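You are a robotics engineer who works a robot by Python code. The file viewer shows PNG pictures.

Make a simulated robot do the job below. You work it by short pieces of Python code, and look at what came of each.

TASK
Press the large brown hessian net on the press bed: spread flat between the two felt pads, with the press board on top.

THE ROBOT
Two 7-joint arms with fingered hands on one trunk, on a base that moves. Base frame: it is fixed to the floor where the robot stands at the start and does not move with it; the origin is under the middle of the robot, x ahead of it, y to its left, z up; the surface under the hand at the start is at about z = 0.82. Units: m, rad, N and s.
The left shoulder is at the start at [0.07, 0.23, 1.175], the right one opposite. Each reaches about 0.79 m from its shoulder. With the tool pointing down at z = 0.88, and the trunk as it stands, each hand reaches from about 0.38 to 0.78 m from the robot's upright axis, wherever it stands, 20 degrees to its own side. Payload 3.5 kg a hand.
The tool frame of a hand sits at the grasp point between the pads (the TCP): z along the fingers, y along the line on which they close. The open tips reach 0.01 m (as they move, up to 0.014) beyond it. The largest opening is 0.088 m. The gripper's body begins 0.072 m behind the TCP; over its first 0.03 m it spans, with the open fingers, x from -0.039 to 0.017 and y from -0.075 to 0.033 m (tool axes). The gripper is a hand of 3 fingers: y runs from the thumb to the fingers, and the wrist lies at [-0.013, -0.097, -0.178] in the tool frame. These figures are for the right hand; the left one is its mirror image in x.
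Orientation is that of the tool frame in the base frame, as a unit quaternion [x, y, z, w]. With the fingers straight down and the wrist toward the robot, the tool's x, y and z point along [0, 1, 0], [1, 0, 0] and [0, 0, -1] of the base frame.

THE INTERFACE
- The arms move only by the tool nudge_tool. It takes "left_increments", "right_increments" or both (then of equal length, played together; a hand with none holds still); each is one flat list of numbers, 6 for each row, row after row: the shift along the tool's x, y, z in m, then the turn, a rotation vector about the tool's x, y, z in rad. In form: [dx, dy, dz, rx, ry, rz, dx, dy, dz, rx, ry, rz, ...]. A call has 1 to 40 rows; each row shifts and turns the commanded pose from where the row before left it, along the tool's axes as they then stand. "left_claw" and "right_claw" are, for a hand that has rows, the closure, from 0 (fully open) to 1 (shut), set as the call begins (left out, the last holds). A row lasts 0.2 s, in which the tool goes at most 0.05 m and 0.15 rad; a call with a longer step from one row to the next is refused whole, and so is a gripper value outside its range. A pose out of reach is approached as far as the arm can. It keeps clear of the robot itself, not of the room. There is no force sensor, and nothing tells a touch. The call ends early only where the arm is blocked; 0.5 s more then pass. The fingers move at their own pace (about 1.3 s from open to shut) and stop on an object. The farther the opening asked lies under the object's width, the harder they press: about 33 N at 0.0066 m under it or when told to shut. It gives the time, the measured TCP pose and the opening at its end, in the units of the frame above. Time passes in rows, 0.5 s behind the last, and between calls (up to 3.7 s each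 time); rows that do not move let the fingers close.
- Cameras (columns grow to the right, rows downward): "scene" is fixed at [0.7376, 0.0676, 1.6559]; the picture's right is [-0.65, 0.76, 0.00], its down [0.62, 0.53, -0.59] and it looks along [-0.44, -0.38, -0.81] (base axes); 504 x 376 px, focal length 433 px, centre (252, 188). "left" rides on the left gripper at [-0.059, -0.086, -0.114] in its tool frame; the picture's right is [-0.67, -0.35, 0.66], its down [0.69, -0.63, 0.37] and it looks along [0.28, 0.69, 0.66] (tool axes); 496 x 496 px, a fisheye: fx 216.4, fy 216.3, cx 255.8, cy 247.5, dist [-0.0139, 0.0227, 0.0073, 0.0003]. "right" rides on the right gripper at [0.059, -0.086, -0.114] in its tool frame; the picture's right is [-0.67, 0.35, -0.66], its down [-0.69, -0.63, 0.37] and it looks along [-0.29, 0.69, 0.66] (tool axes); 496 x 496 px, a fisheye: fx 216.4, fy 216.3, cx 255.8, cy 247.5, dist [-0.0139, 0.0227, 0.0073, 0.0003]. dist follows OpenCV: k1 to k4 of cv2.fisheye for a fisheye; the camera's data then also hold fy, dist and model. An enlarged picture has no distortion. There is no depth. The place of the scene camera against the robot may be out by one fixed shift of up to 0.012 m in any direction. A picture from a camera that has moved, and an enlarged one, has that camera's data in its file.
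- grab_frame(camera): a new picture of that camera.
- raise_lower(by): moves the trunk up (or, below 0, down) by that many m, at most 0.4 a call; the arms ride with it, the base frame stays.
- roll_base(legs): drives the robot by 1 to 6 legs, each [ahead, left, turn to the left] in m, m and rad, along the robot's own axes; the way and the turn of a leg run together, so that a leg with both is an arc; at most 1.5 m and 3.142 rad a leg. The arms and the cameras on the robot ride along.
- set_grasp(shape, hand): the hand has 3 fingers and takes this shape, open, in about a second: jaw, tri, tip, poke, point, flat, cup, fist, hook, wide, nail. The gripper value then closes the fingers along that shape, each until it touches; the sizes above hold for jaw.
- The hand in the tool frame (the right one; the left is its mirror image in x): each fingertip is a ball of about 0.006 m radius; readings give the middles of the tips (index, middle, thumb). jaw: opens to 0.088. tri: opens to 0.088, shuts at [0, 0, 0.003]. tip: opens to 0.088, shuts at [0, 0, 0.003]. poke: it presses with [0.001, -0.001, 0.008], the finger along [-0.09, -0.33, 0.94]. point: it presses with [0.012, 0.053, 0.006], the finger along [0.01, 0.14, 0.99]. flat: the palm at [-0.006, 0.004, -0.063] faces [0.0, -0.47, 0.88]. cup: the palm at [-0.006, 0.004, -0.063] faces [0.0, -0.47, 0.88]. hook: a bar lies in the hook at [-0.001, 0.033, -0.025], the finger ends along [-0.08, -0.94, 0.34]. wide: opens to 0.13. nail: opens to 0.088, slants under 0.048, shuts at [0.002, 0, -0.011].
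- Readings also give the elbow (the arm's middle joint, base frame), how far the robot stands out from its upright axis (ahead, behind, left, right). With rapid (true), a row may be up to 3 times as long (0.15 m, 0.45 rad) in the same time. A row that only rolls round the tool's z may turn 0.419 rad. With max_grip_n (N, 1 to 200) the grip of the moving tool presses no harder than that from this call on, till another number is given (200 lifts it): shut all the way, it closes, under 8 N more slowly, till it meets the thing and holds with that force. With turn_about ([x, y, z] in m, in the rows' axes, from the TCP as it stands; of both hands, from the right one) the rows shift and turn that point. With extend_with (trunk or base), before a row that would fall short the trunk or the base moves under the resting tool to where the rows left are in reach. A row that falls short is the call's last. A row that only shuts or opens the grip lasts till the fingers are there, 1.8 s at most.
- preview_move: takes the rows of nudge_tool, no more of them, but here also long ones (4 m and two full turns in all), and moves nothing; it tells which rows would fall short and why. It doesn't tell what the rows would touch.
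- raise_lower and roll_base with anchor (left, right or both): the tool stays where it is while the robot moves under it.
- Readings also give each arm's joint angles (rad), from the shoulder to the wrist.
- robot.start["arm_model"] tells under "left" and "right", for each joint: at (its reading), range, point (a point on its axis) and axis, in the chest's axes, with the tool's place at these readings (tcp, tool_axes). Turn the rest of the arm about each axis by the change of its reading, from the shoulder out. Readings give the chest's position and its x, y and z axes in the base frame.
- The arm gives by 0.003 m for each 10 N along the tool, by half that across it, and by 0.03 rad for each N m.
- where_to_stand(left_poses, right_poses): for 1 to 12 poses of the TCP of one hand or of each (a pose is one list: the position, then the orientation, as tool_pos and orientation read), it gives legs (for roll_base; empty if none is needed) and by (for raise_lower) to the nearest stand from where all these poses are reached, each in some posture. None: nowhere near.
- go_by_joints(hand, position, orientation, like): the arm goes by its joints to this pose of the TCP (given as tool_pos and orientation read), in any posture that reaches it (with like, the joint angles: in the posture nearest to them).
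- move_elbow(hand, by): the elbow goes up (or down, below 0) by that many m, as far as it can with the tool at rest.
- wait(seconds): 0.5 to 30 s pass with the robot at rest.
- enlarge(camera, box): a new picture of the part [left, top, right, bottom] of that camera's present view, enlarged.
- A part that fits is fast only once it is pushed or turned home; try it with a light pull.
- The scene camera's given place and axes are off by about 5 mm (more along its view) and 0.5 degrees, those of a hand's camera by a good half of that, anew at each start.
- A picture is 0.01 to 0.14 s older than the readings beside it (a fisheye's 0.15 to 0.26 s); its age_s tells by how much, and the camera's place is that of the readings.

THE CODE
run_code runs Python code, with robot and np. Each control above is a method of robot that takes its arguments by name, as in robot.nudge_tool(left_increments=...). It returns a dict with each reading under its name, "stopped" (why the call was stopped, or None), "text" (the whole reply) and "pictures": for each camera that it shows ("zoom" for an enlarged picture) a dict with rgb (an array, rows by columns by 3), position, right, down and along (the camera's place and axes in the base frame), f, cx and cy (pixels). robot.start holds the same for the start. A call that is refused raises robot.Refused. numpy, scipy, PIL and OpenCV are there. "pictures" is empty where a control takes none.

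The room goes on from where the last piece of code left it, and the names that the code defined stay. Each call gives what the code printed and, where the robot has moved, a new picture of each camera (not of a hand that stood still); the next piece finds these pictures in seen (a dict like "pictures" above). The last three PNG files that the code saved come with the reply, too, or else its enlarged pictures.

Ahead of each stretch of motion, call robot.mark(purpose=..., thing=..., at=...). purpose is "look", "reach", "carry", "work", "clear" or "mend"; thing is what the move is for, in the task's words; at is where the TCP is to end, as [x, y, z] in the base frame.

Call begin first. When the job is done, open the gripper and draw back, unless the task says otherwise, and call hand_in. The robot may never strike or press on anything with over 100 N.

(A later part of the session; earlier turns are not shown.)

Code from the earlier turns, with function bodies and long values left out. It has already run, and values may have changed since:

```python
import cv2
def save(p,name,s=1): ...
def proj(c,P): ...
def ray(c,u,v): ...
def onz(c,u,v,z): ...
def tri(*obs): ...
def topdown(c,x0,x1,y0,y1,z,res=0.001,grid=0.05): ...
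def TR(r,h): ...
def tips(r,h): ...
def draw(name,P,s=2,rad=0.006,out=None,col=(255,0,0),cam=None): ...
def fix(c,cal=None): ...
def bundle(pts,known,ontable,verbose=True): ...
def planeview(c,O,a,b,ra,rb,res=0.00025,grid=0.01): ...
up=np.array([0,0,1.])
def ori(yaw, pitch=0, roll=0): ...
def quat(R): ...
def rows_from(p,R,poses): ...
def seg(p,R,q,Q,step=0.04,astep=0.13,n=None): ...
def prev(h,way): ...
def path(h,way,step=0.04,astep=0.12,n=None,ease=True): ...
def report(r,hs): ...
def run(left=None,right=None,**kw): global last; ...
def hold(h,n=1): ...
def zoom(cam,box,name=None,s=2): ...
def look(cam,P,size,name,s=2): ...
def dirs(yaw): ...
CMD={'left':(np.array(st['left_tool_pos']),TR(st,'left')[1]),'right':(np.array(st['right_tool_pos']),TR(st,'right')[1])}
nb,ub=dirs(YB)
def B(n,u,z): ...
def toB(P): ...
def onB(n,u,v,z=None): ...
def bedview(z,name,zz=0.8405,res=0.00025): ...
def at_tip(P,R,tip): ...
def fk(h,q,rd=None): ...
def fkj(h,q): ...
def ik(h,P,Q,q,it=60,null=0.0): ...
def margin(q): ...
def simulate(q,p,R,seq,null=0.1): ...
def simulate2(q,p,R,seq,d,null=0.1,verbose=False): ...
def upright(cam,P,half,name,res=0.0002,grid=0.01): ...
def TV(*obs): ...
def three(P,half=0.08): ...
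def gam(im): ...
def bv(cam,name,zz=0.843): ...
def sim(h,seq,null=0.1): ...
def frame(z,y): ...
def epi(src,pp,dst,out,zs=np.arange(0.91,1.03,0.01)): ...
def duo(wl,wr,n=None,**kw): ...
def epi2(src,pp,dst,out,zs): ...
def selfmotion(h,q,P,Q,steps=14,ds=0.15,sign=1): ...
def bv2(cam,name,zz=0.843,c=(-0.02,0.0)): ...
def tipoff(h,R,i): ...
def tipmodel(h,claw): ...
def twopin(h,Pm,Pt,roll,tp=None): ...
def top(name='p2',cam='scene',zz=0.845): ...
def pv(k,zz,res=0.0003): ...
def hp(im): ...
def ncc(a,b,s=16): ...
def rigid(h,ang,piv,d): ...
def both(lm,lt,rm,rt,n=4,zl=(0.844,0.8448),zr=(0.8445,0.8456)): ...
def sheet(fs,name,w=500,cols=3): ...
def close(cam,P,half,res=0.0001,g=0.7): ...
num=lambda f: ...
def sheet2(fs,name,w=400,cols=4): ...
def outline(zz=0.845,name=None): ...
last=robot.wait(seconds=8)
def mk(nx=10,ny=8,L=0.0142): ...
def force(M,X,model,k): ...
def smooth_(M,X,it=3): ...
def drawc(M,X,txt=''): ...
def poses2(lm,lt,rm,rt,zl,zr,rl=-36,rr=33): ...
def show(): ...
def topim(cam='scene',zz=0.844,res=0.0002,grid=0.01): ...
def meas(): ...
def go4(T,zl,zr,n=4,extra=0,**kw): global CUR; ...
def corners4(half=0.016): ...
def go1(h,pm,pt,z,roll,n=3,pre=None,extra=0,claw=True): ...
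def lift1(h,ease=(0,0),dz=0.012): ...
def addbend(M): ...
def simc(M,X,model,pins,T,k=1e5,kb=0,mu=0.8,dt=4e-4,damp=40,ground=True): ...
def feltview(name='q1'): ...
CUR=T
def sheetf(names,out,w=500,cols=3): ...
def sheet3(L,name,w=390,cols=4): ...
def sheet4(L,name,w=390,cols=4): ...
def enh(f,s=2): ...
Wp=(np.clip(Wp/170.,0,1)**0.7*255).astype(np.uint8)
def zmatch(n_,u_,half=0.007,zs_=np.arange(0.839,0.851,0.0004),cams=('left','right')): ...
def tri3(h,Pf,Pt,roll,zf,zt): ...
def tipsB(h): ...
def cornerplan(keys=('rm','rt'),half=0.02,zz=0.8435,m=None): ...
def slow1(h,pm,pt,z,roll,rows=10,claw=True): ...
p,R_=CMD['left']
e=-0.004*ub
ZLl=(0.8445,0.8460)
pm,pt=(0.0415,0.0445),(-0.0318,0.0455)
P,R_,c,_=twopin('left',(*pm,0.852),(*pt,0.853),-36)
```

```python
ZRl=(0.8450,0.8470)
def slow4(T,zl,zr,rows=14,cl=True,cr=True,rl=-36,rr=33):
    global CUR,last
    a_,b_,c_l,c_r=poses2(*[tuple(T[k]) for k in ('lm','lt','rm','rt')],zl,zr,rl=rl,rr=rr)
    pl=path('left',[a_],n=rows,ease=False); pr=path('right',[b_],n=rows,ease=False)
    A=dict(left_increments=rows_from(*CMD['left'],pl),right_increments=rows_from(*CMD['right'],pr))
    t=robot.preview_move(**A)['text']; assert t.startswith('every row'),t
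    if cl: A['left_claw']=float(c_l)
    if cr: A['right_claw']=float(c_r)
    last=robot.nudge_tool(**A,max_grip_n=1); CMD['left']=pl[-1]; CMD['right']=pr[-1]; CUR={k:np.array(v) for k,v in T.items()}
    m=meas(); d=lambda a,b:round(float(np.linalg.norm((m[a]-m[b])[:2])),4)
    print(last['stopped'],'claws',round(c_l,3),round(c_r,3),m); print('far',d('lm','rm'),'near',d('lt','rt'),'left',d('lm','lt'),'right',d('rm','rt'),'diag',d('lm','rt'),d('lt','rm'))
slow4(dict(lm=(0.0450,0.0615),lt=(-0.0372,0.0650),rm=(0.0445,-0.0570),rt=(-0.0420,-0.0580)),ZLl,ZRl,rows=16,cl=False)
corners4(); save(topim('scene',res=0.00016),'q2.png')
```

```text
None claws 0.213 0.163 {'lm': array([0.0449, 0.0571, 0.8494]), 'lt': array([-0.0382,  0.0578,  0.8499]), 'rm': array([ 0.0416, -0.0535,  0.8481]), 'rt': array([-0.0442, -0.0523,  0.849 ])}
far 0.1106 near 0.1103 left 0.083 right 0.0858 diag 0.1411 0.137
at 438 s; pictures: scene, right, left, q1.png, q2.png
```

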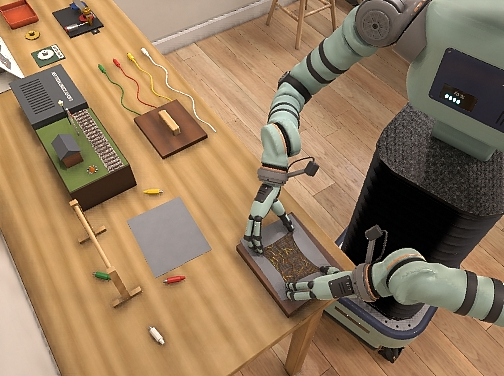

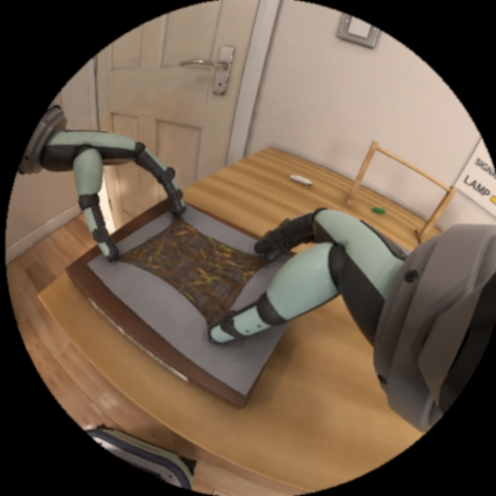

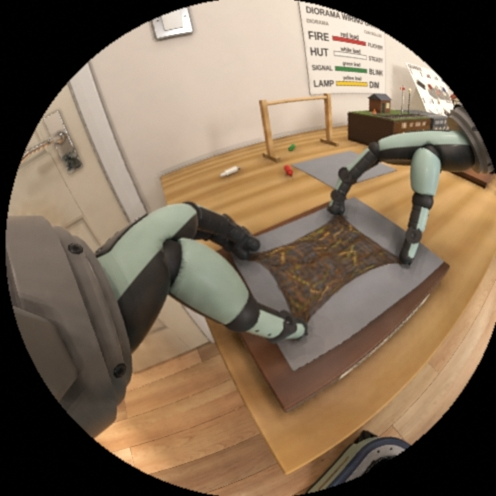

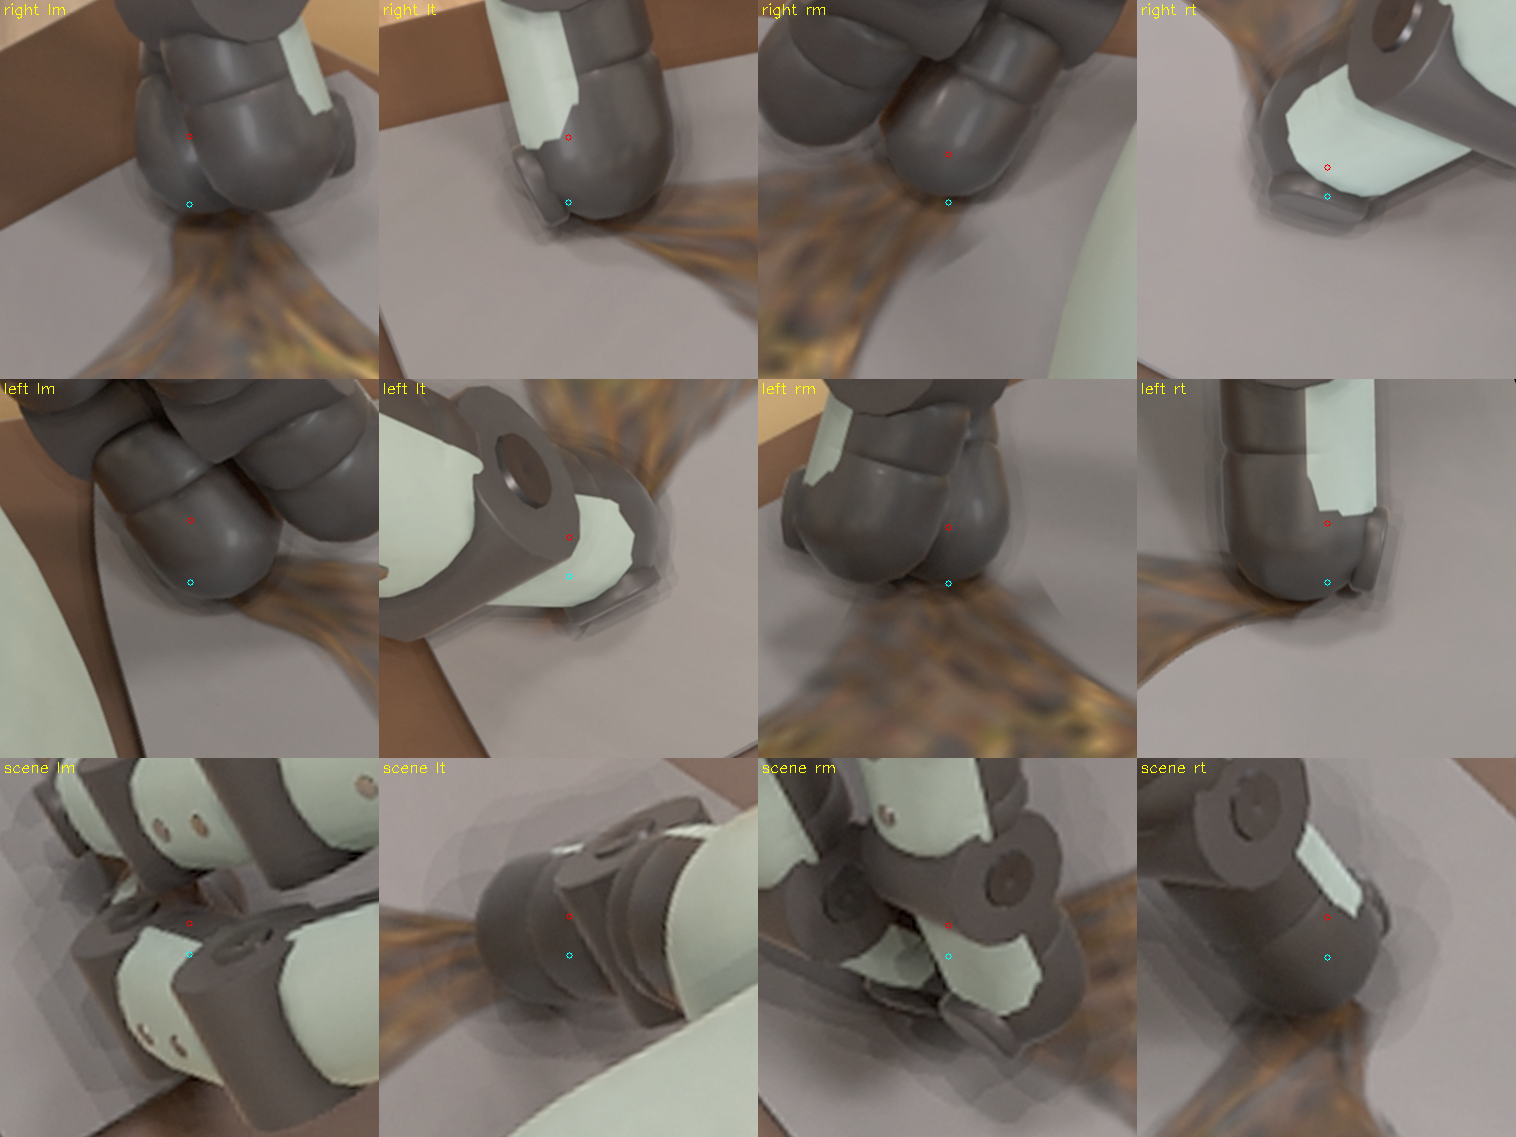

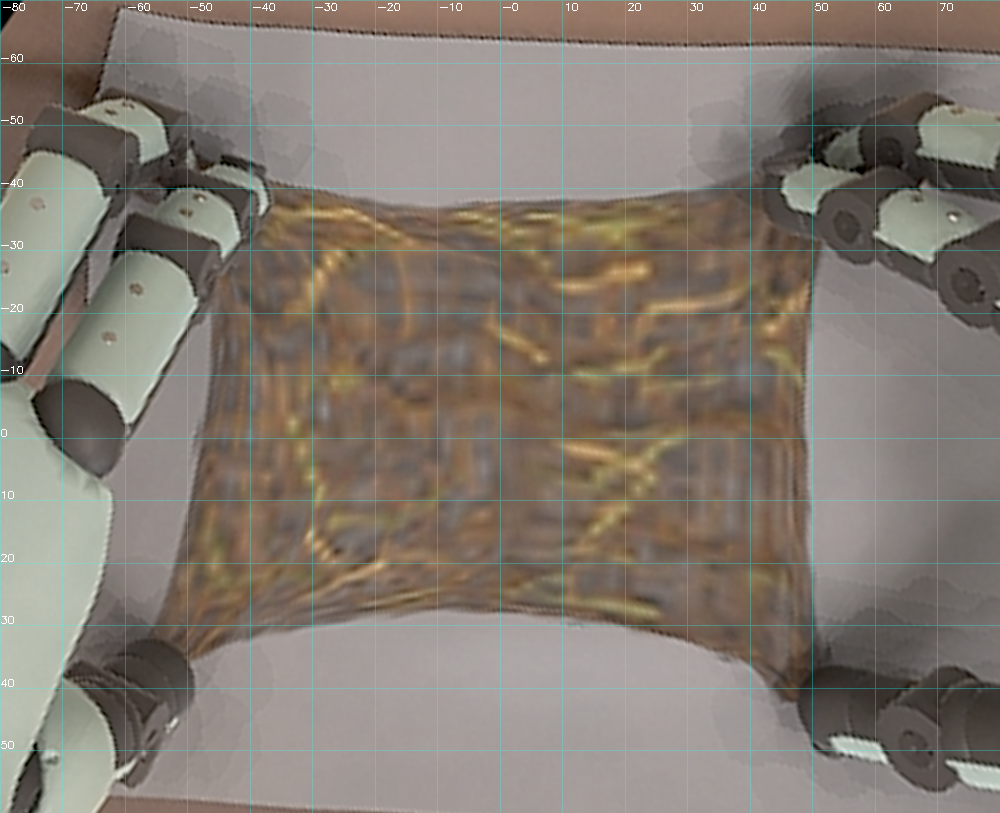

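```python
ims=[]
for cam in ('right','left'):
    z=look(cam,B(0.028,0,0.845),0.105,None)
    im=planeview(fix(z),B(0,0,0.8454),-ub,nb,(-0.05,0.05),(0.0,0.046),res=0.0001,grid=0)
    im=(np.clip((im.astype(float)-30)/110.,0,1)**0.8*255).astype(np.uint8)
    ims.append(im)
rk=cv2.resize(Wp[40:420,100:860],(1000,500))
rk=(np.clip((rk.astype(float)-30)/200,0,1)*255).astype(np.uint8)
tall=cv2.resize(ims[0][200:430],(1000,690),interpolation=cv2.INTER_CUBIC)
save(np.vstack([rk,ims[0][:,:1000],tall[:,:1000]]),'q1.png')
```

```text
at 438 s; pictures: q1.png
```

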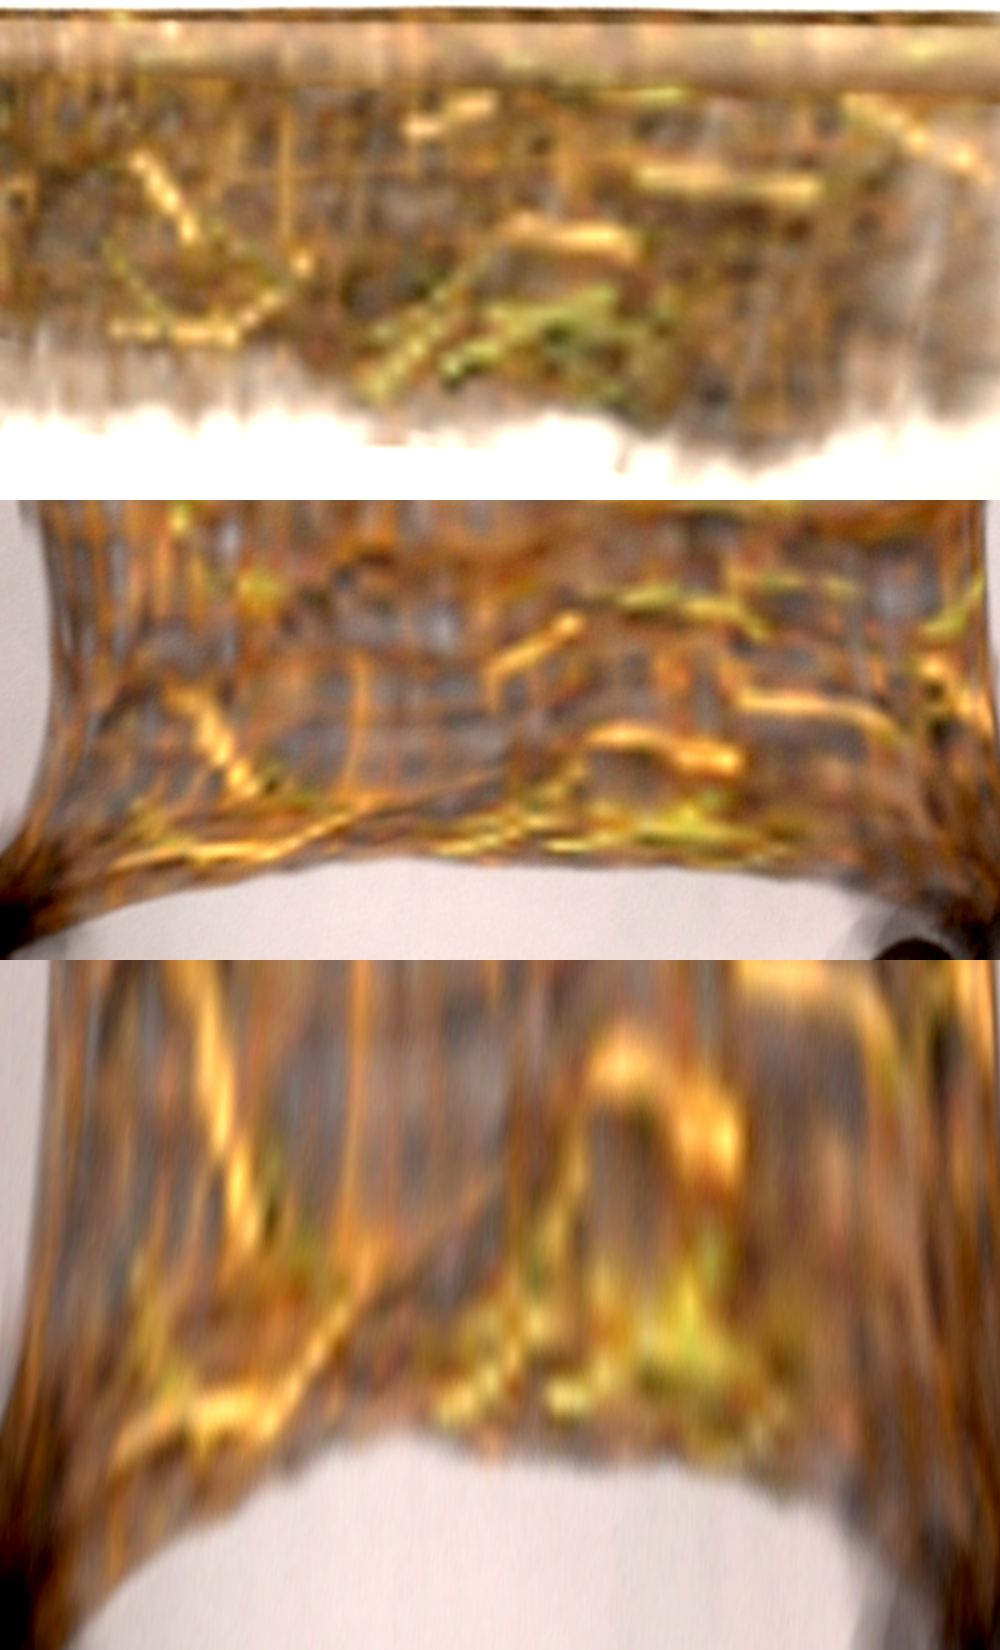

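```python
robot.mark(purpose='mend',thing='large brown hessian net',at=[float(v) for v in B(-0.015,-0.012,0.86)])
p,R_=CMD['right']; e=0.006*ub
pl_,RL_=CMD['left']
run(right=[(p+0.35*e,R_),(p+0.7*e,R_),(p+e+0.0005*up,R_),(p+e+0.002*up,R_),(p+e+0.004*up,R_),(p+e+0.008*up,R_),(p+e+0.015*up,R_)],left=[(pl_-0.001*k*ub,RL_) for k in (1,2,3)])
print(meas())
Pf,Pt=(-0.004,-0.012),(-0.028,-0.012)
P1,R1,c1,y1=tri3('right',Pf,Pt,0,0.864,0.864)
ps=path('right',[(P1+0.004*up,R1),(P1,R1)],n=7); t=robot.preview_move(right_increments=rows_from(*CMD['right'],ps))['text']; print(t)
st0=topim('scene',res=0.00016); save(st0,'q2.png'); save(topim('left',res=0.00016),'q3.png')
```

```text
t 440.3 stopped None chest [-0.096, -0.0004, 1.1473]
left pos [ 0.389  -0.0815  0.8529] err [-0.0008 -0.0011  0.0031] rot err [-0.0089 -0.0066 -0.0017] w 0.071
  tips tool [[-0.0046, 0.0402, 0.0041], [0.0079, 0.0407, 0.0039], [-0.0018, -0.0411, 0.0028]] 
  tips [[0.424, -0.1021, 0.8552], [0.4287, -0.093, 0.848], [0.3499, -0.0692, 0.8488]] 
  q [1.04, 0.538, -1.086, 1.641, -2.557, 0.78, -2.211] elbow [0.2056, 0.3234, 0.9948]
right pos [ 0.3616 -0.1808  0.8631] err [ 0.0016  0.0024 -0.0022] rot err [ 0.0015  0.0009 -0.0039] w 0.0721
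  tips tool [[0.0052, 0.0428, 0.0034], [-0.0087, 0.0417, 0.0033], [0.0, -0.0421, 0.0016]] 
  tips [[0.4048, -0.182, 0.8652], [0.4021, -0.1934, 0.8577], [0.3204, -0.1727, 0.8597]] 
  q [0.236, 0.607, -0.195, 2.168, 0.937, -1.365, 1.337] elbow [0.0071, -0.4011, 0.8947]
{'lm': array([0.0442, 0.0557, 0.848 ]), 'lt': array([-0.0381,  0.0586,  0.8488]), 'rm': array([ 0.0441, -0.0482,  0.8577]), 'rt': array([-0.0401, -0.049 ,  0.8597])}
every row is in reach
right fingertips at the last pose, as now bent (base frame): [[0.398, -0.143, 0.86], [0.395, -0.156, 0.86], [0.313, -0.133, 0.862]]
at 441 s; pictures: scene, right, q2.png, q3.png
```

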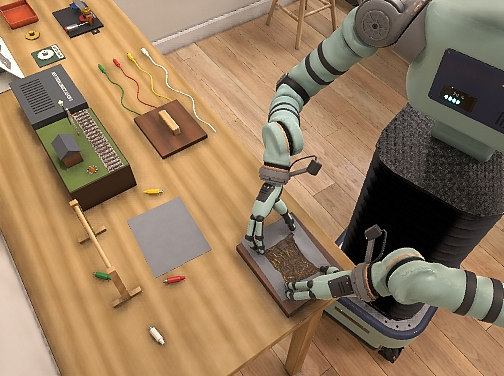

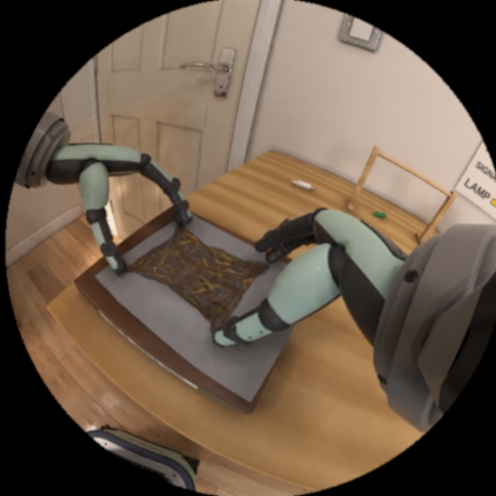

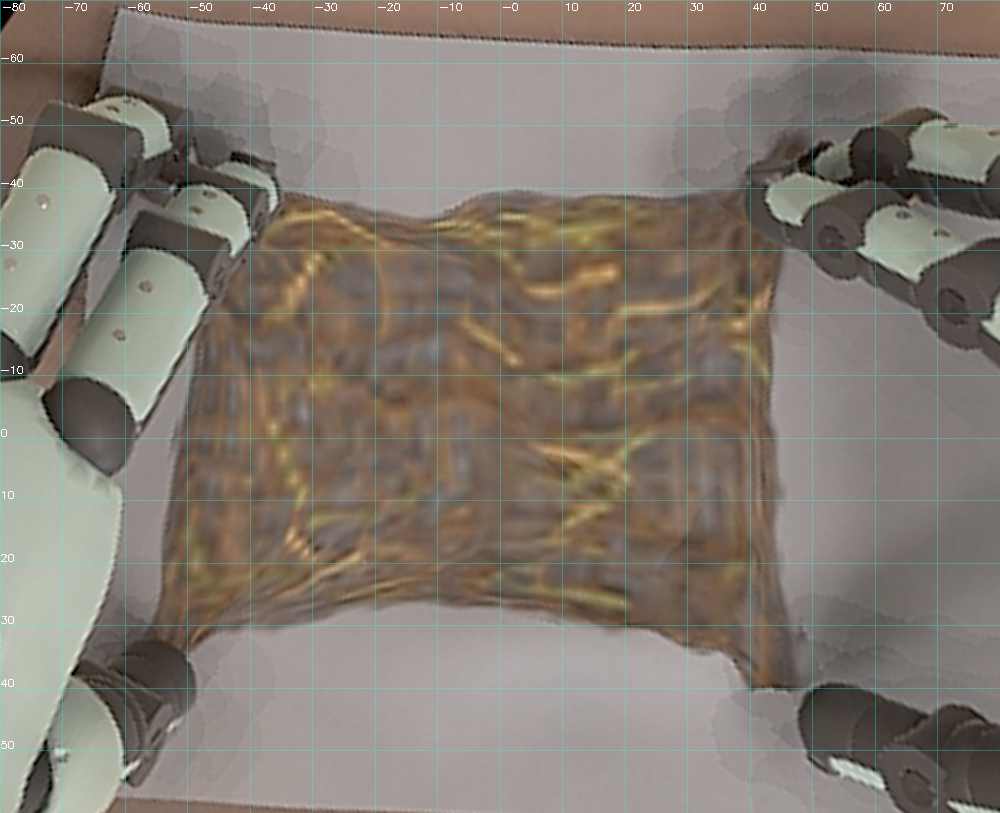

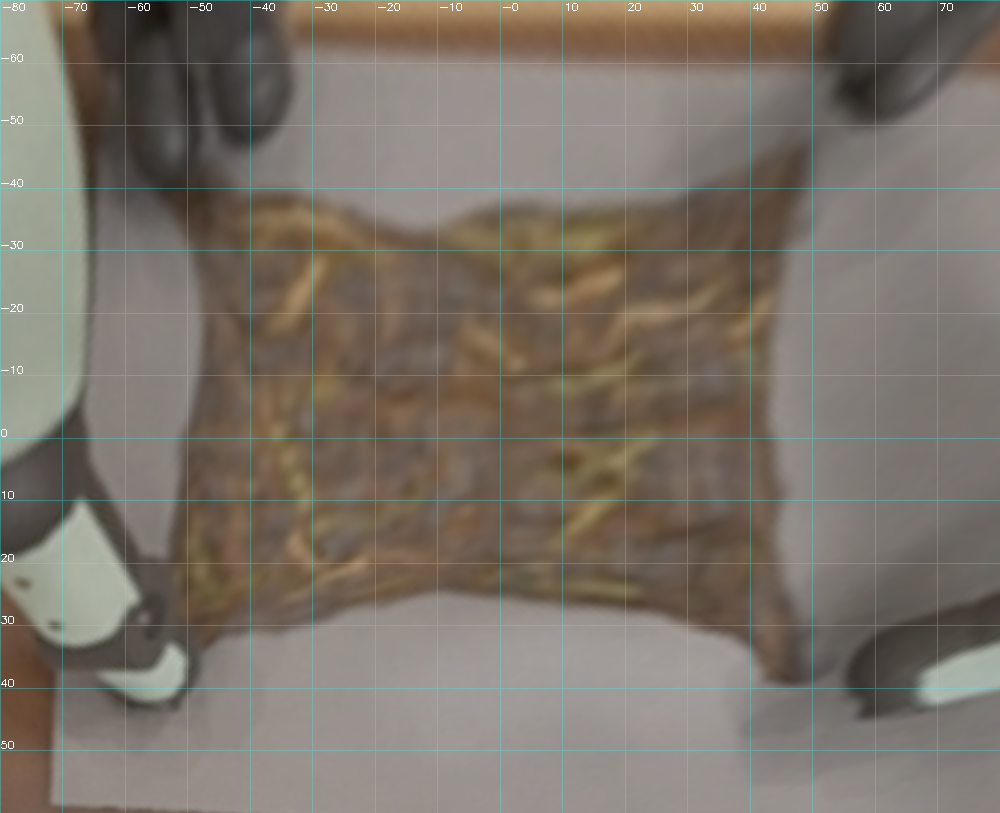

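```python
def goto3(Pf,Pt,roll=0,zf=0.8455,zt=0.8460,h='right',hover=0.010,n=7):
    P,R_,c,y=tri3(h,Pf,Pt,roll,zf,zt); p,Rc=CMD[h]
    top_=max(p[2],P[2]+hover)
    ps=path(h,[(np.r_[P[:2],P[2]+hover+0.002],R_),(P+0.006*up,R_),(P,R_)],n=n); ps=ps+[ps[-1]]
    t=robot.preview_move(**{h+'_increments':rows_from(*CMD[h],ps)})['text']; assert t.startswith('every row'),t
    print('cam',toB(P+R_@np.array([0.059,-0.086,-0.114])),'yaw',round(y[0],1),'claw',round(c,3))
    return ps,float(c)
def quiet(h,ps,claw=None):
    global last
    kw={h+'_claw':float(np.clip(claw,0,1))} if claw is not None else {}
    last=robot.nudge_tool(**{h+'_increments':rows_from(*CMD[h],ps)},**kw,max_grip_n=200 if claw is not None and False else 1); CMD[h]=ps[-1]
    print(last['stopped'],[tuple(np.round(t,4).tolist()) for t in tipsB(h)])
def open3(Pf,Pt,roll=0,zf=0.8455,zt=0.8460,h='right',rows=1):
    P,R_,c,y=tri3(h,Pf,Pt,roll,zf,zt); quiet(h,[(P,R_)]*rows,c)
Pf,Pt=(0.002,0.003),(-0.0215,0.003)
robot.mark(purpose='work',thing='large brown hessian net',at=[float(v) for v in B(-0.018,0.003,0.849)])
P1,R1,c1,y1=tri3('right',Pf,Pt,3,0.860,0.860)
ps=path('right',[(P1+0.006*up,R1),(P1,R1)],n=7); print(toB(P1+R1@np.array([0.059,-0.086,-0.114])),robot.preview_move(right_increments=rows_from(*CMD['right'],ps))['text'].split('\n')[0])
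quiet('right',ps+[ps[-1]],c1)
P2,R2,c2,_=tri3('right',Pf,Pt,3,0.8455,0.8460)
quiet('right',path('right',[(P2,R2)],n=4)); b0=topim('left',res=0.00016)
open3(Pf,(-0.0275,0.003),3); open3(Pf,(-0.0335,0.003),3)
b1=topim('left',res=0.00016); s1=topim('scene',res=0.00016)
save(np.hstack([b0[:,100:850],b1[:,100:850]]),'q3.png'); save(s1,'q2.png'); upright('left',B(-0.025,0.003,0.846),0.035,'q1',res=0.0001)
```

```text
[-0.1001  0.0484  0.9802] every row is in reach
None [(0.0027, 0.0134, 0.8555), (0.0045, -0.0008, 0.8548), (-0.02, 0.0065, 0.8552)]
None [(0.0024, 0.011, 0.8472), (0.0035, -0.0031, 0.8485), (-0.0199, 0.0042, 0.8475)]
None [(0.003, 0.012, 0.8484), (0.0029, -0.0023, 0.8485), (-0.0248, 0.004, 0.849)]
None [(0.0034, 0.0123, 0.8477), (0.0036, -0.0027, 0.8477), (-0.0305, 0.0039, 0.849)]
at 448 s; pictures: scene, right, q3.png, q2.png, q1.png
```

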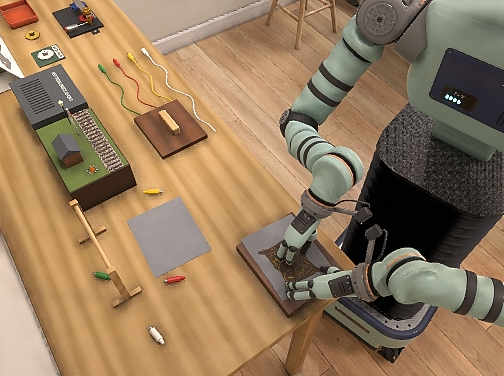

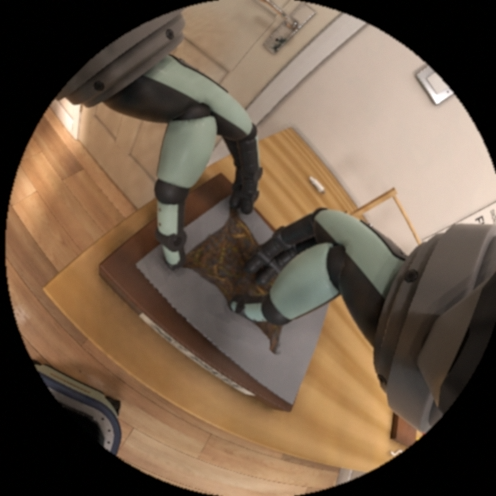

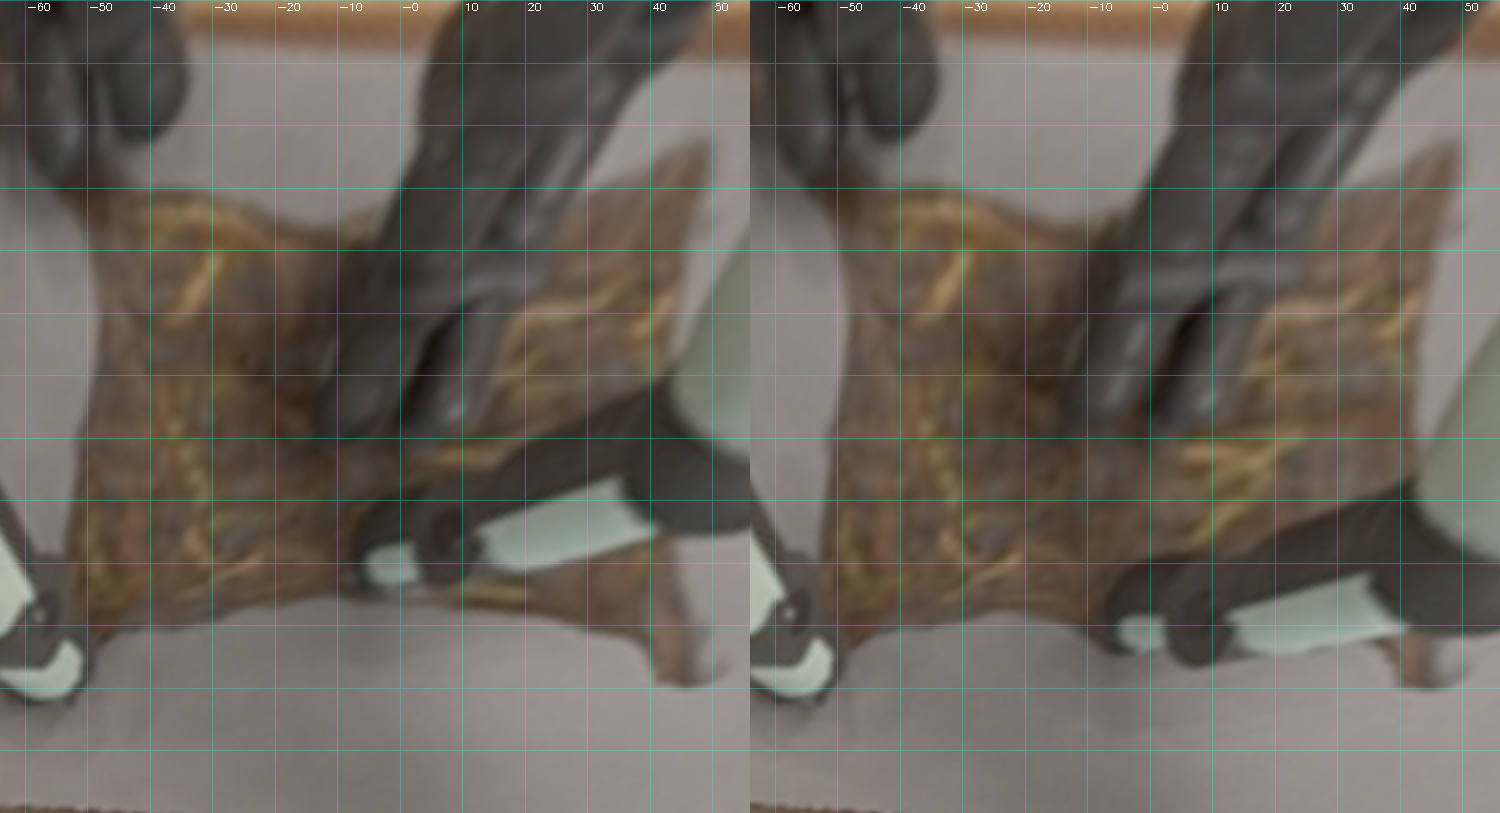

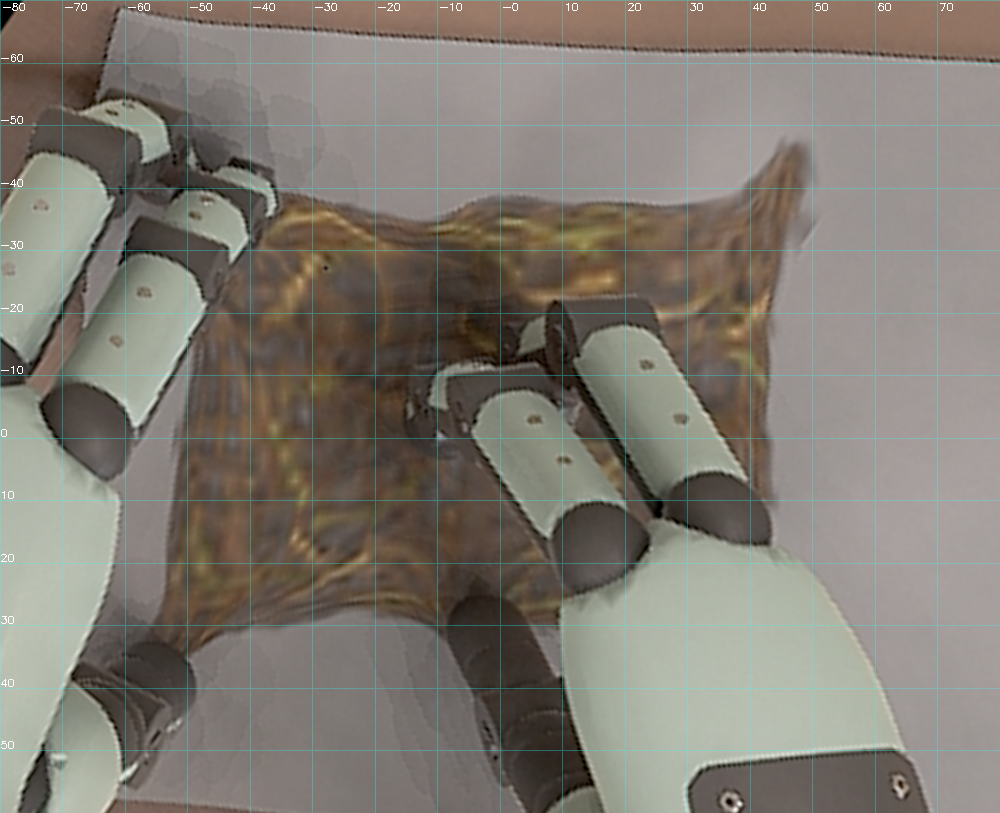

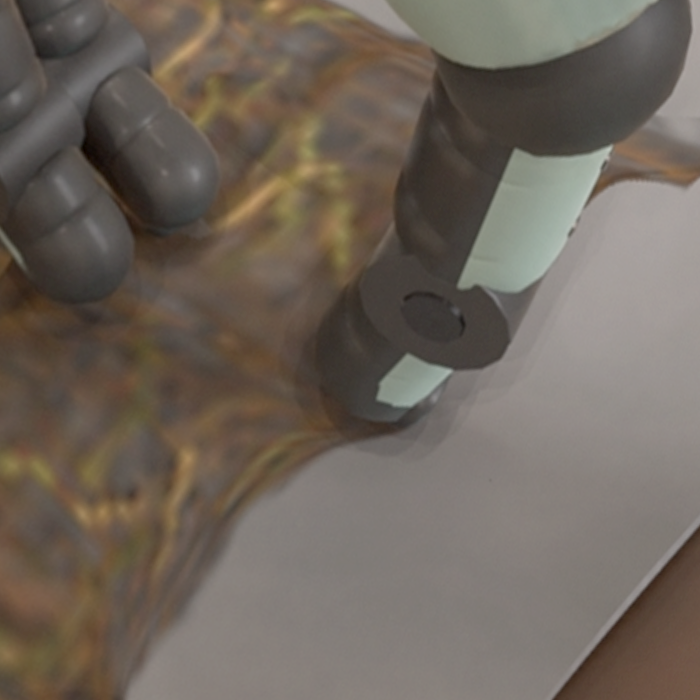

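```python
open3(Pf,(-0.039,0.003),3); open3(Pf,(-0.0445,0.003),3)
u1=upright('left',B(-0.03,0.003,0.846),0.035,'q1',res=0.0001)
def liftq(h='right',d=(0,0),top=0.022):
    p,R_=CMD[h]; e=d[0]*nb+d[1]*ub
    quiet(h,[(p+0.002*up,R_),(p+0.005*up,R_),(p+0.010*up,R_),(p+0.017*up+0.4*e,R_),(p+top*up+e,R_)])
liftq(d=(0.006,-0.02))
b2=topim('left',res=0.00016); s2=topim('scene',res=0.00016); save(b2,'q3.png'); save(s2,'q2.png')
```

```text
None [(0.0034, 0.0121, 0.8477), (0.004, -0.0021, 0.8492), (-0.0316, 0.0056, 0.8492)]
None [(0.004, 0.0114, 0.849), (0.0029, -0.0027, 0.8498), (-0.044, 0.0051, 0.8492)]
None [(0.0076, -0.0079, 0.8629), (0.0082, -0.0214, 0.8624), (-0.0372, -0.0141, 0.8637)]
at 455 s; pictures: scene, right, q1.png, q3.png, q2.png
```

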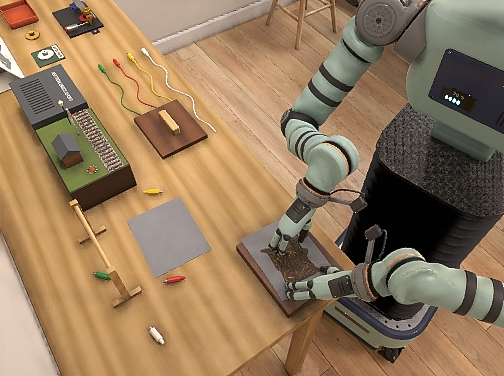

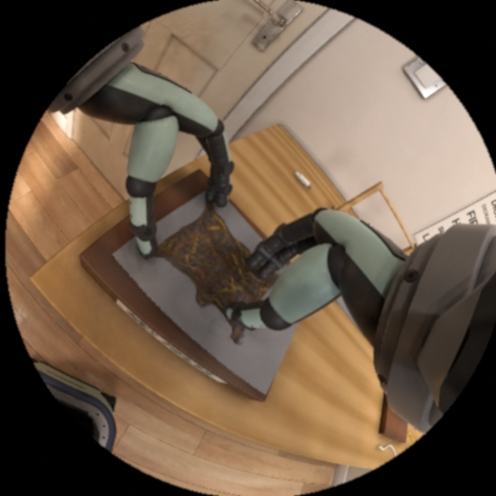

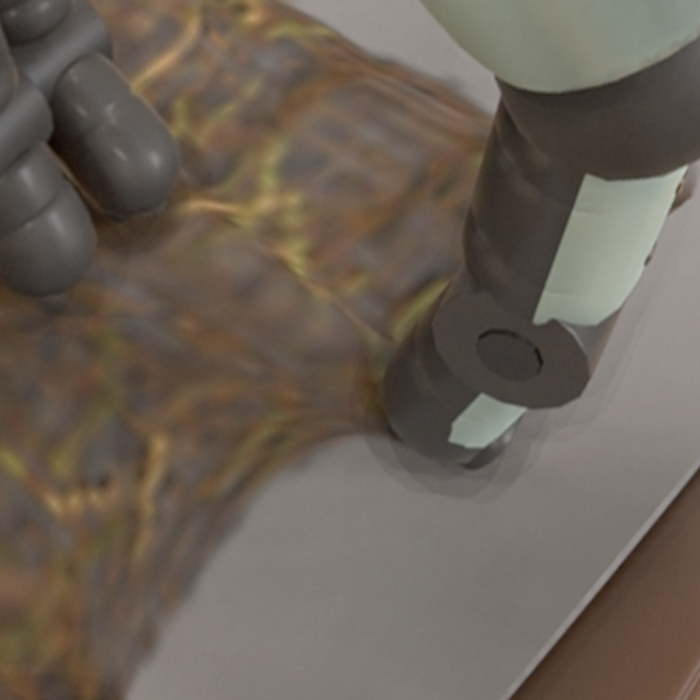

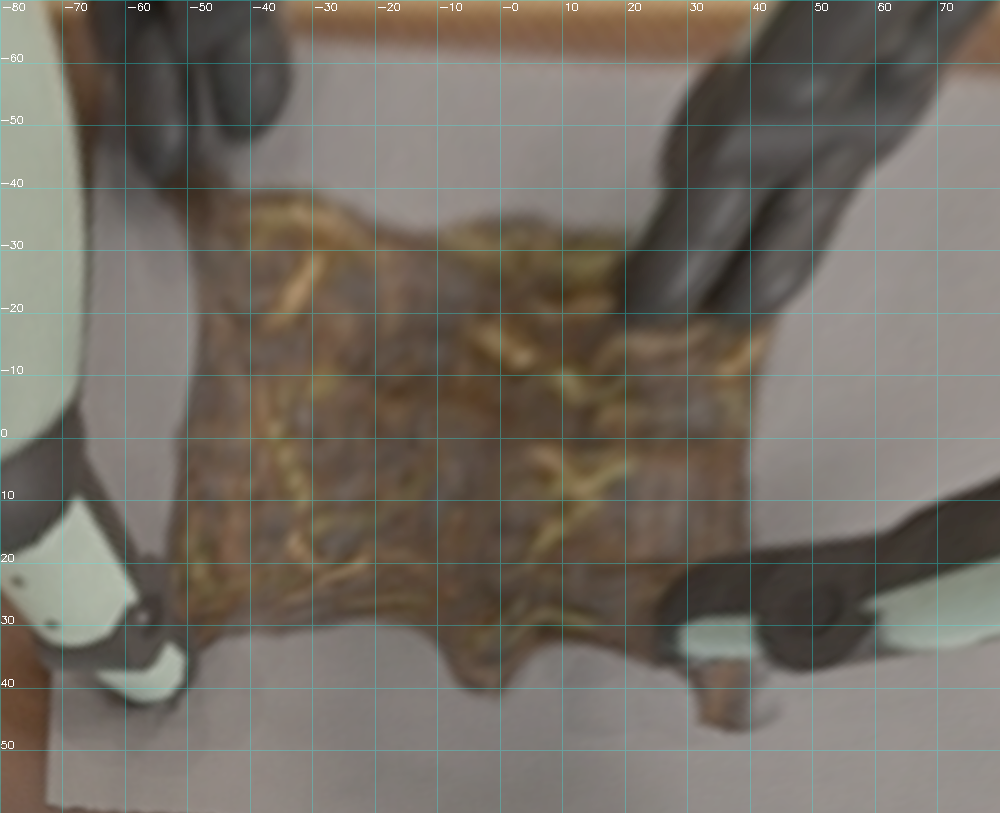

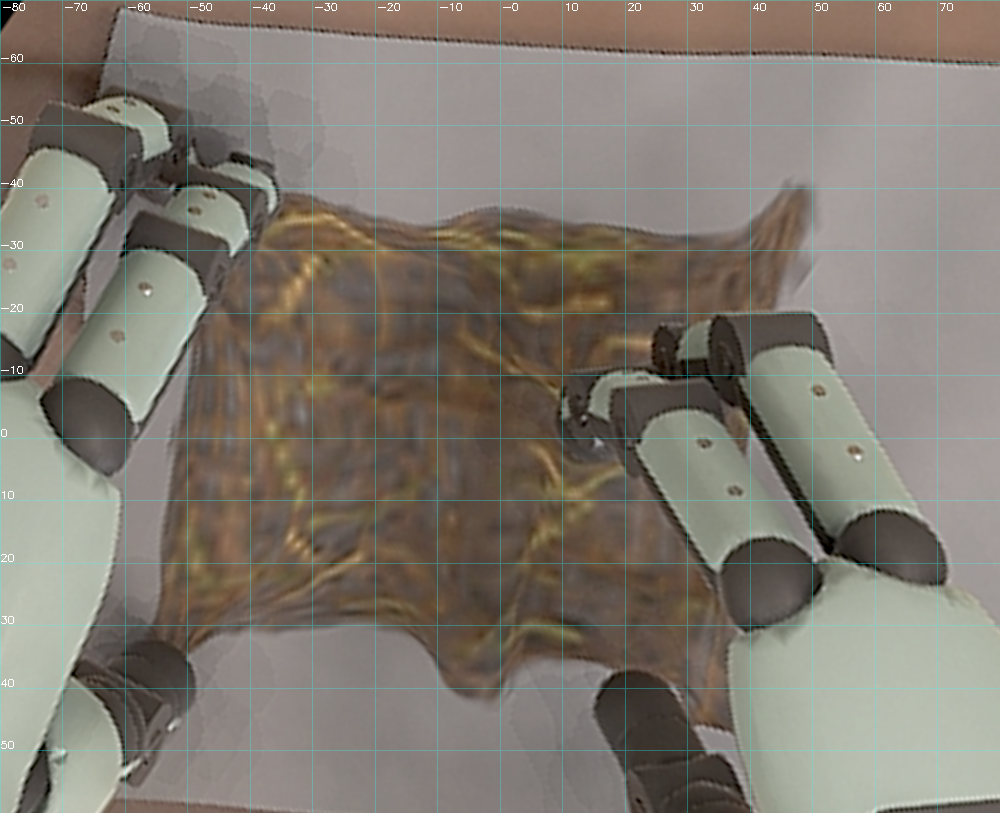

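```python
def nearop(u,n_out,nf,stroke=0.018,roll=3,du=0.0,steps=3,lift=(0,0),uf=None):
    uf=u if uf is None else uf
    Pf,Pt=(nf,uf),(n_out+0.0035,u)
    robot.mark(purpose='work',thing='large brown hessian net',at=[float(v) for v in B((nf+n_out-stroke)/2,u,0.849)])
    P1,R1,c1,y1=tri3('right',Pf,Pt,roll,0.858,0.858); P2,R2,c2,_=tri3('right',Pf,Pt,roll,0.845,0.8468)
    print('cam',toB(P2+R2@np.array([0.059,-0.086,-0.114])),'yaw %.1f'%y1[0])
    ps=path('right',[(P1+0.003*up,R1),(P2+0.007*up,R2),(P2,R2)],n=10); t=robot.preview_move(right_increments=rows_from(*CMD['right'],ps))['text']; assert t.startswith('every row'),t
    quiet('right',ps,c1)
    for k in range(1,steps+1): open3(Pf,(Pt[0]-stroke*k/steps,u+du*k/steps),roll,0.845,0.8468)
    liftq(d=lift)
nearop(-0.0165,-0.036,-0.006,stroke=0.017,lift=(0.004,0.012))
s3=topim('scene',res=0.00016); b3=topim('left',res=0.00016); save(b3,'q3.png'); save(s3,'q2.png'); save(topim('right',res=0.00016),'q1.png')
```

```text
cam [-0.101   0.0306  0.9715] yaw 4.7
None [(-0.0077, -0.0065, 0.8466), (-0.0046, -0.0199, 0.847), (-0.0306, -0.0133, 0.8491)]
None [(-0.0075, -0.0055, 0.8486), (-0.0054, -0.0199, 0.8481), (-0.0346, -0.0124, 0.8493)]
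None [(-0.0095, -0.0062, 0.8482), (-0.0079, -0.0205, 0.8475), (-0.0473, -0.013, 0.8494)]
None [(-0.0089, -0.0061, 0.8494), (-0.0066, -0.0217, 0.8492), (-0.0489, -0.0135, 0.8501)]
None [(-0.0009, 0.0056, 0.8644), (-0.0007, -0.0083, 0.8636), (-0.044, -0.0027, 0.8667)]
at 462 s; pictures: scene, right, q3.png, q2.png, q1.png
```

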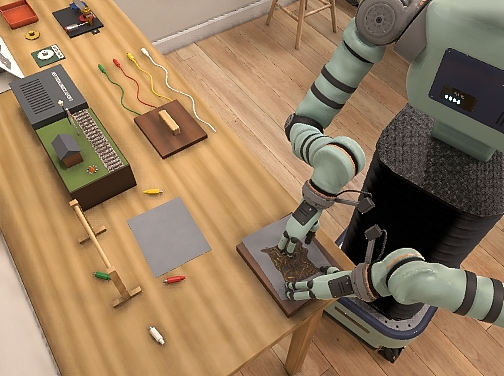

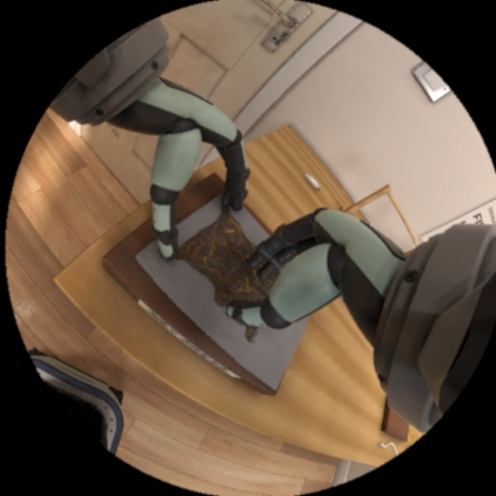

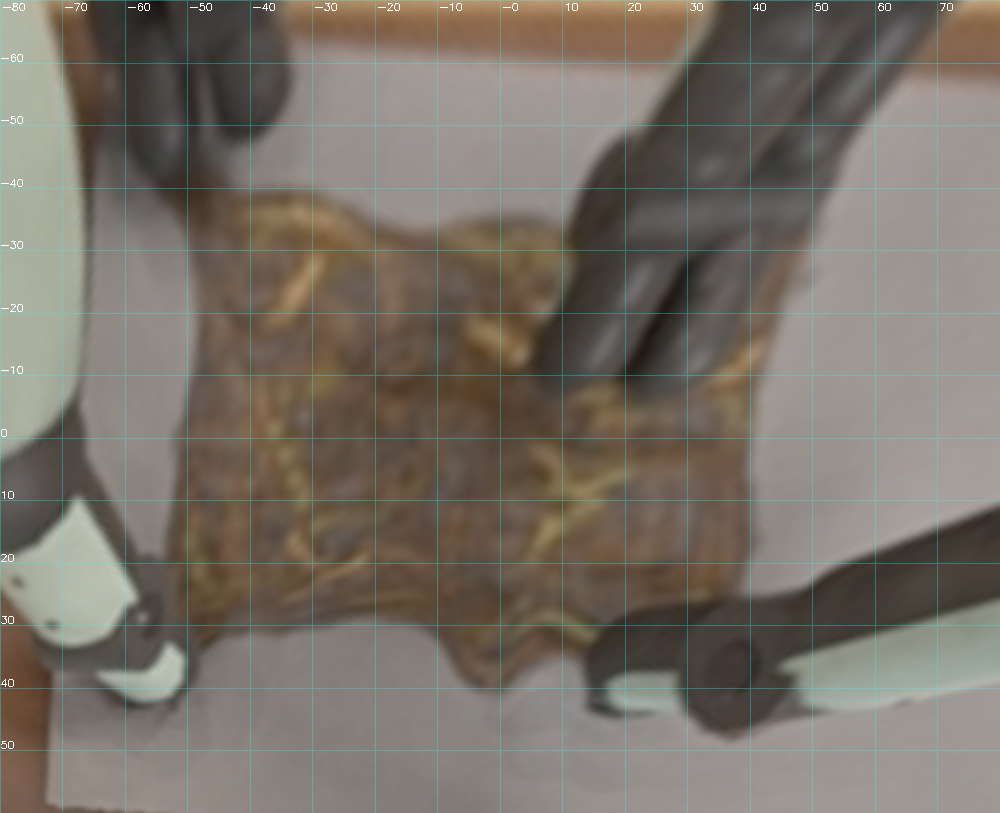

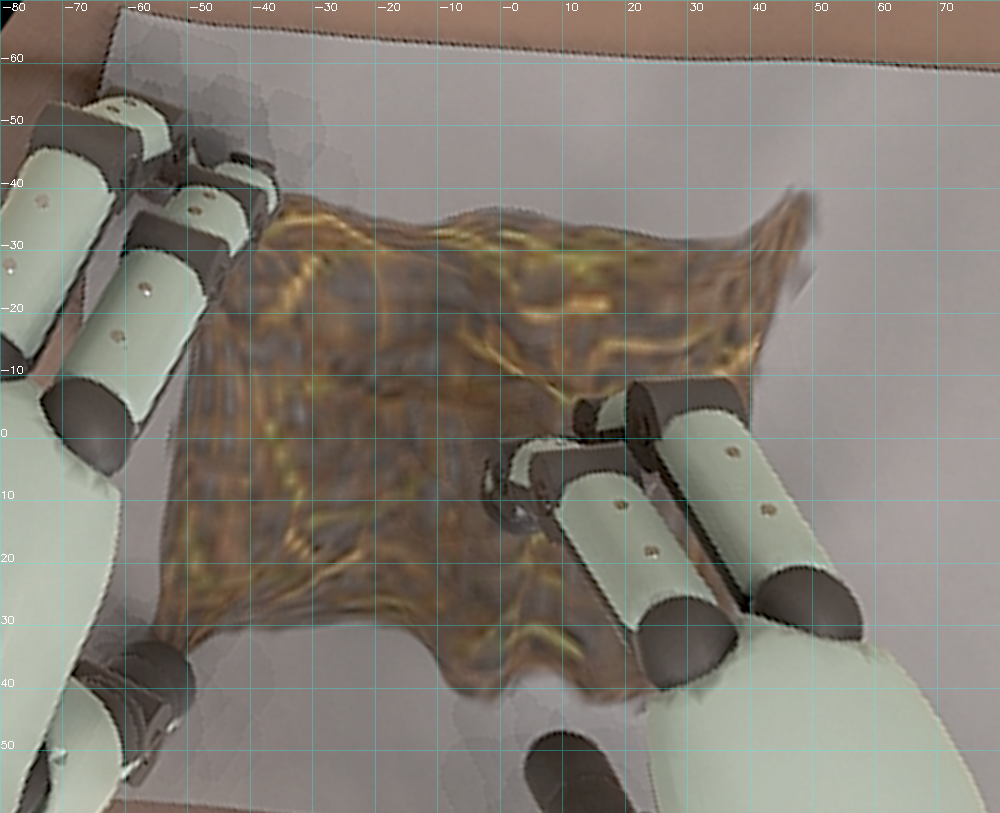

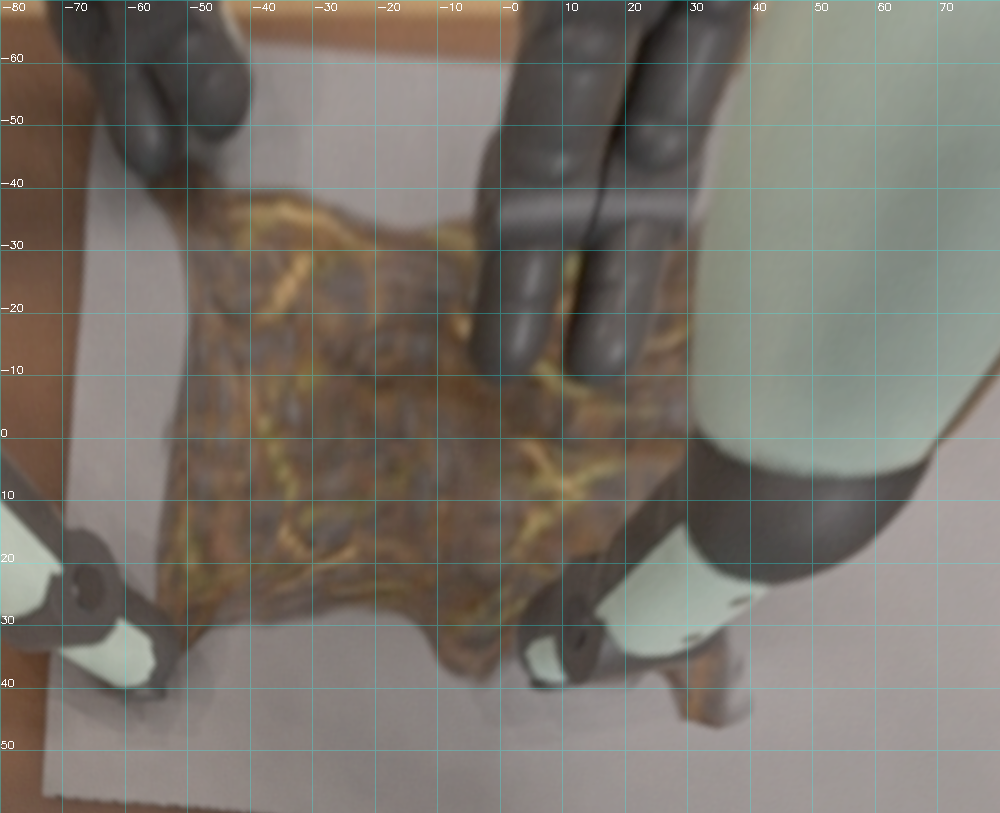

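```python
nearop(0.0245,-0.030,-0.001,stroke=0.017,roll=20,lift=(0.015,-0.008))
s4=topim('scene',res=0.00016); b4=topim('left',res=0.00016); save(b4,'q3.png'); save(s4,'q2.png'); save(topim('right',res=0.00016),'q1.png')
```

```text
cam [-0.0947  0.0341  0.9802] yaw 4.6
None [(-0.001, 0.0317, 0.8497), (-0.0008, 0.0185, 0.8467), (-0.0235, 0.0252, 0.8494)]
None [(-0.0002, 0.0333, 0.8501), (-0.0019, 0.0193, 0.8473), (-0.0277, 0.0259, 0.8502)]
None [(-0.0014, 0.0344, 0.8524), (-0.0027, 0.0212, 0.8483), (-0.0372, 0.0259, 0.8518)]
None [(-0.0033, 0.0314, 0.8518), (-0.0017, 0.018, 0.8462), (-0.0443, 0.0249, 0.851)]
None [(0.0132, 0.0254, 0.8654), (0.0145, 0.0121, 0.8595), (-0.0284, 0.0179, 0.8651)]
at 470 s; pictures: scene, right, q3.png, q2.png, q1.png
```

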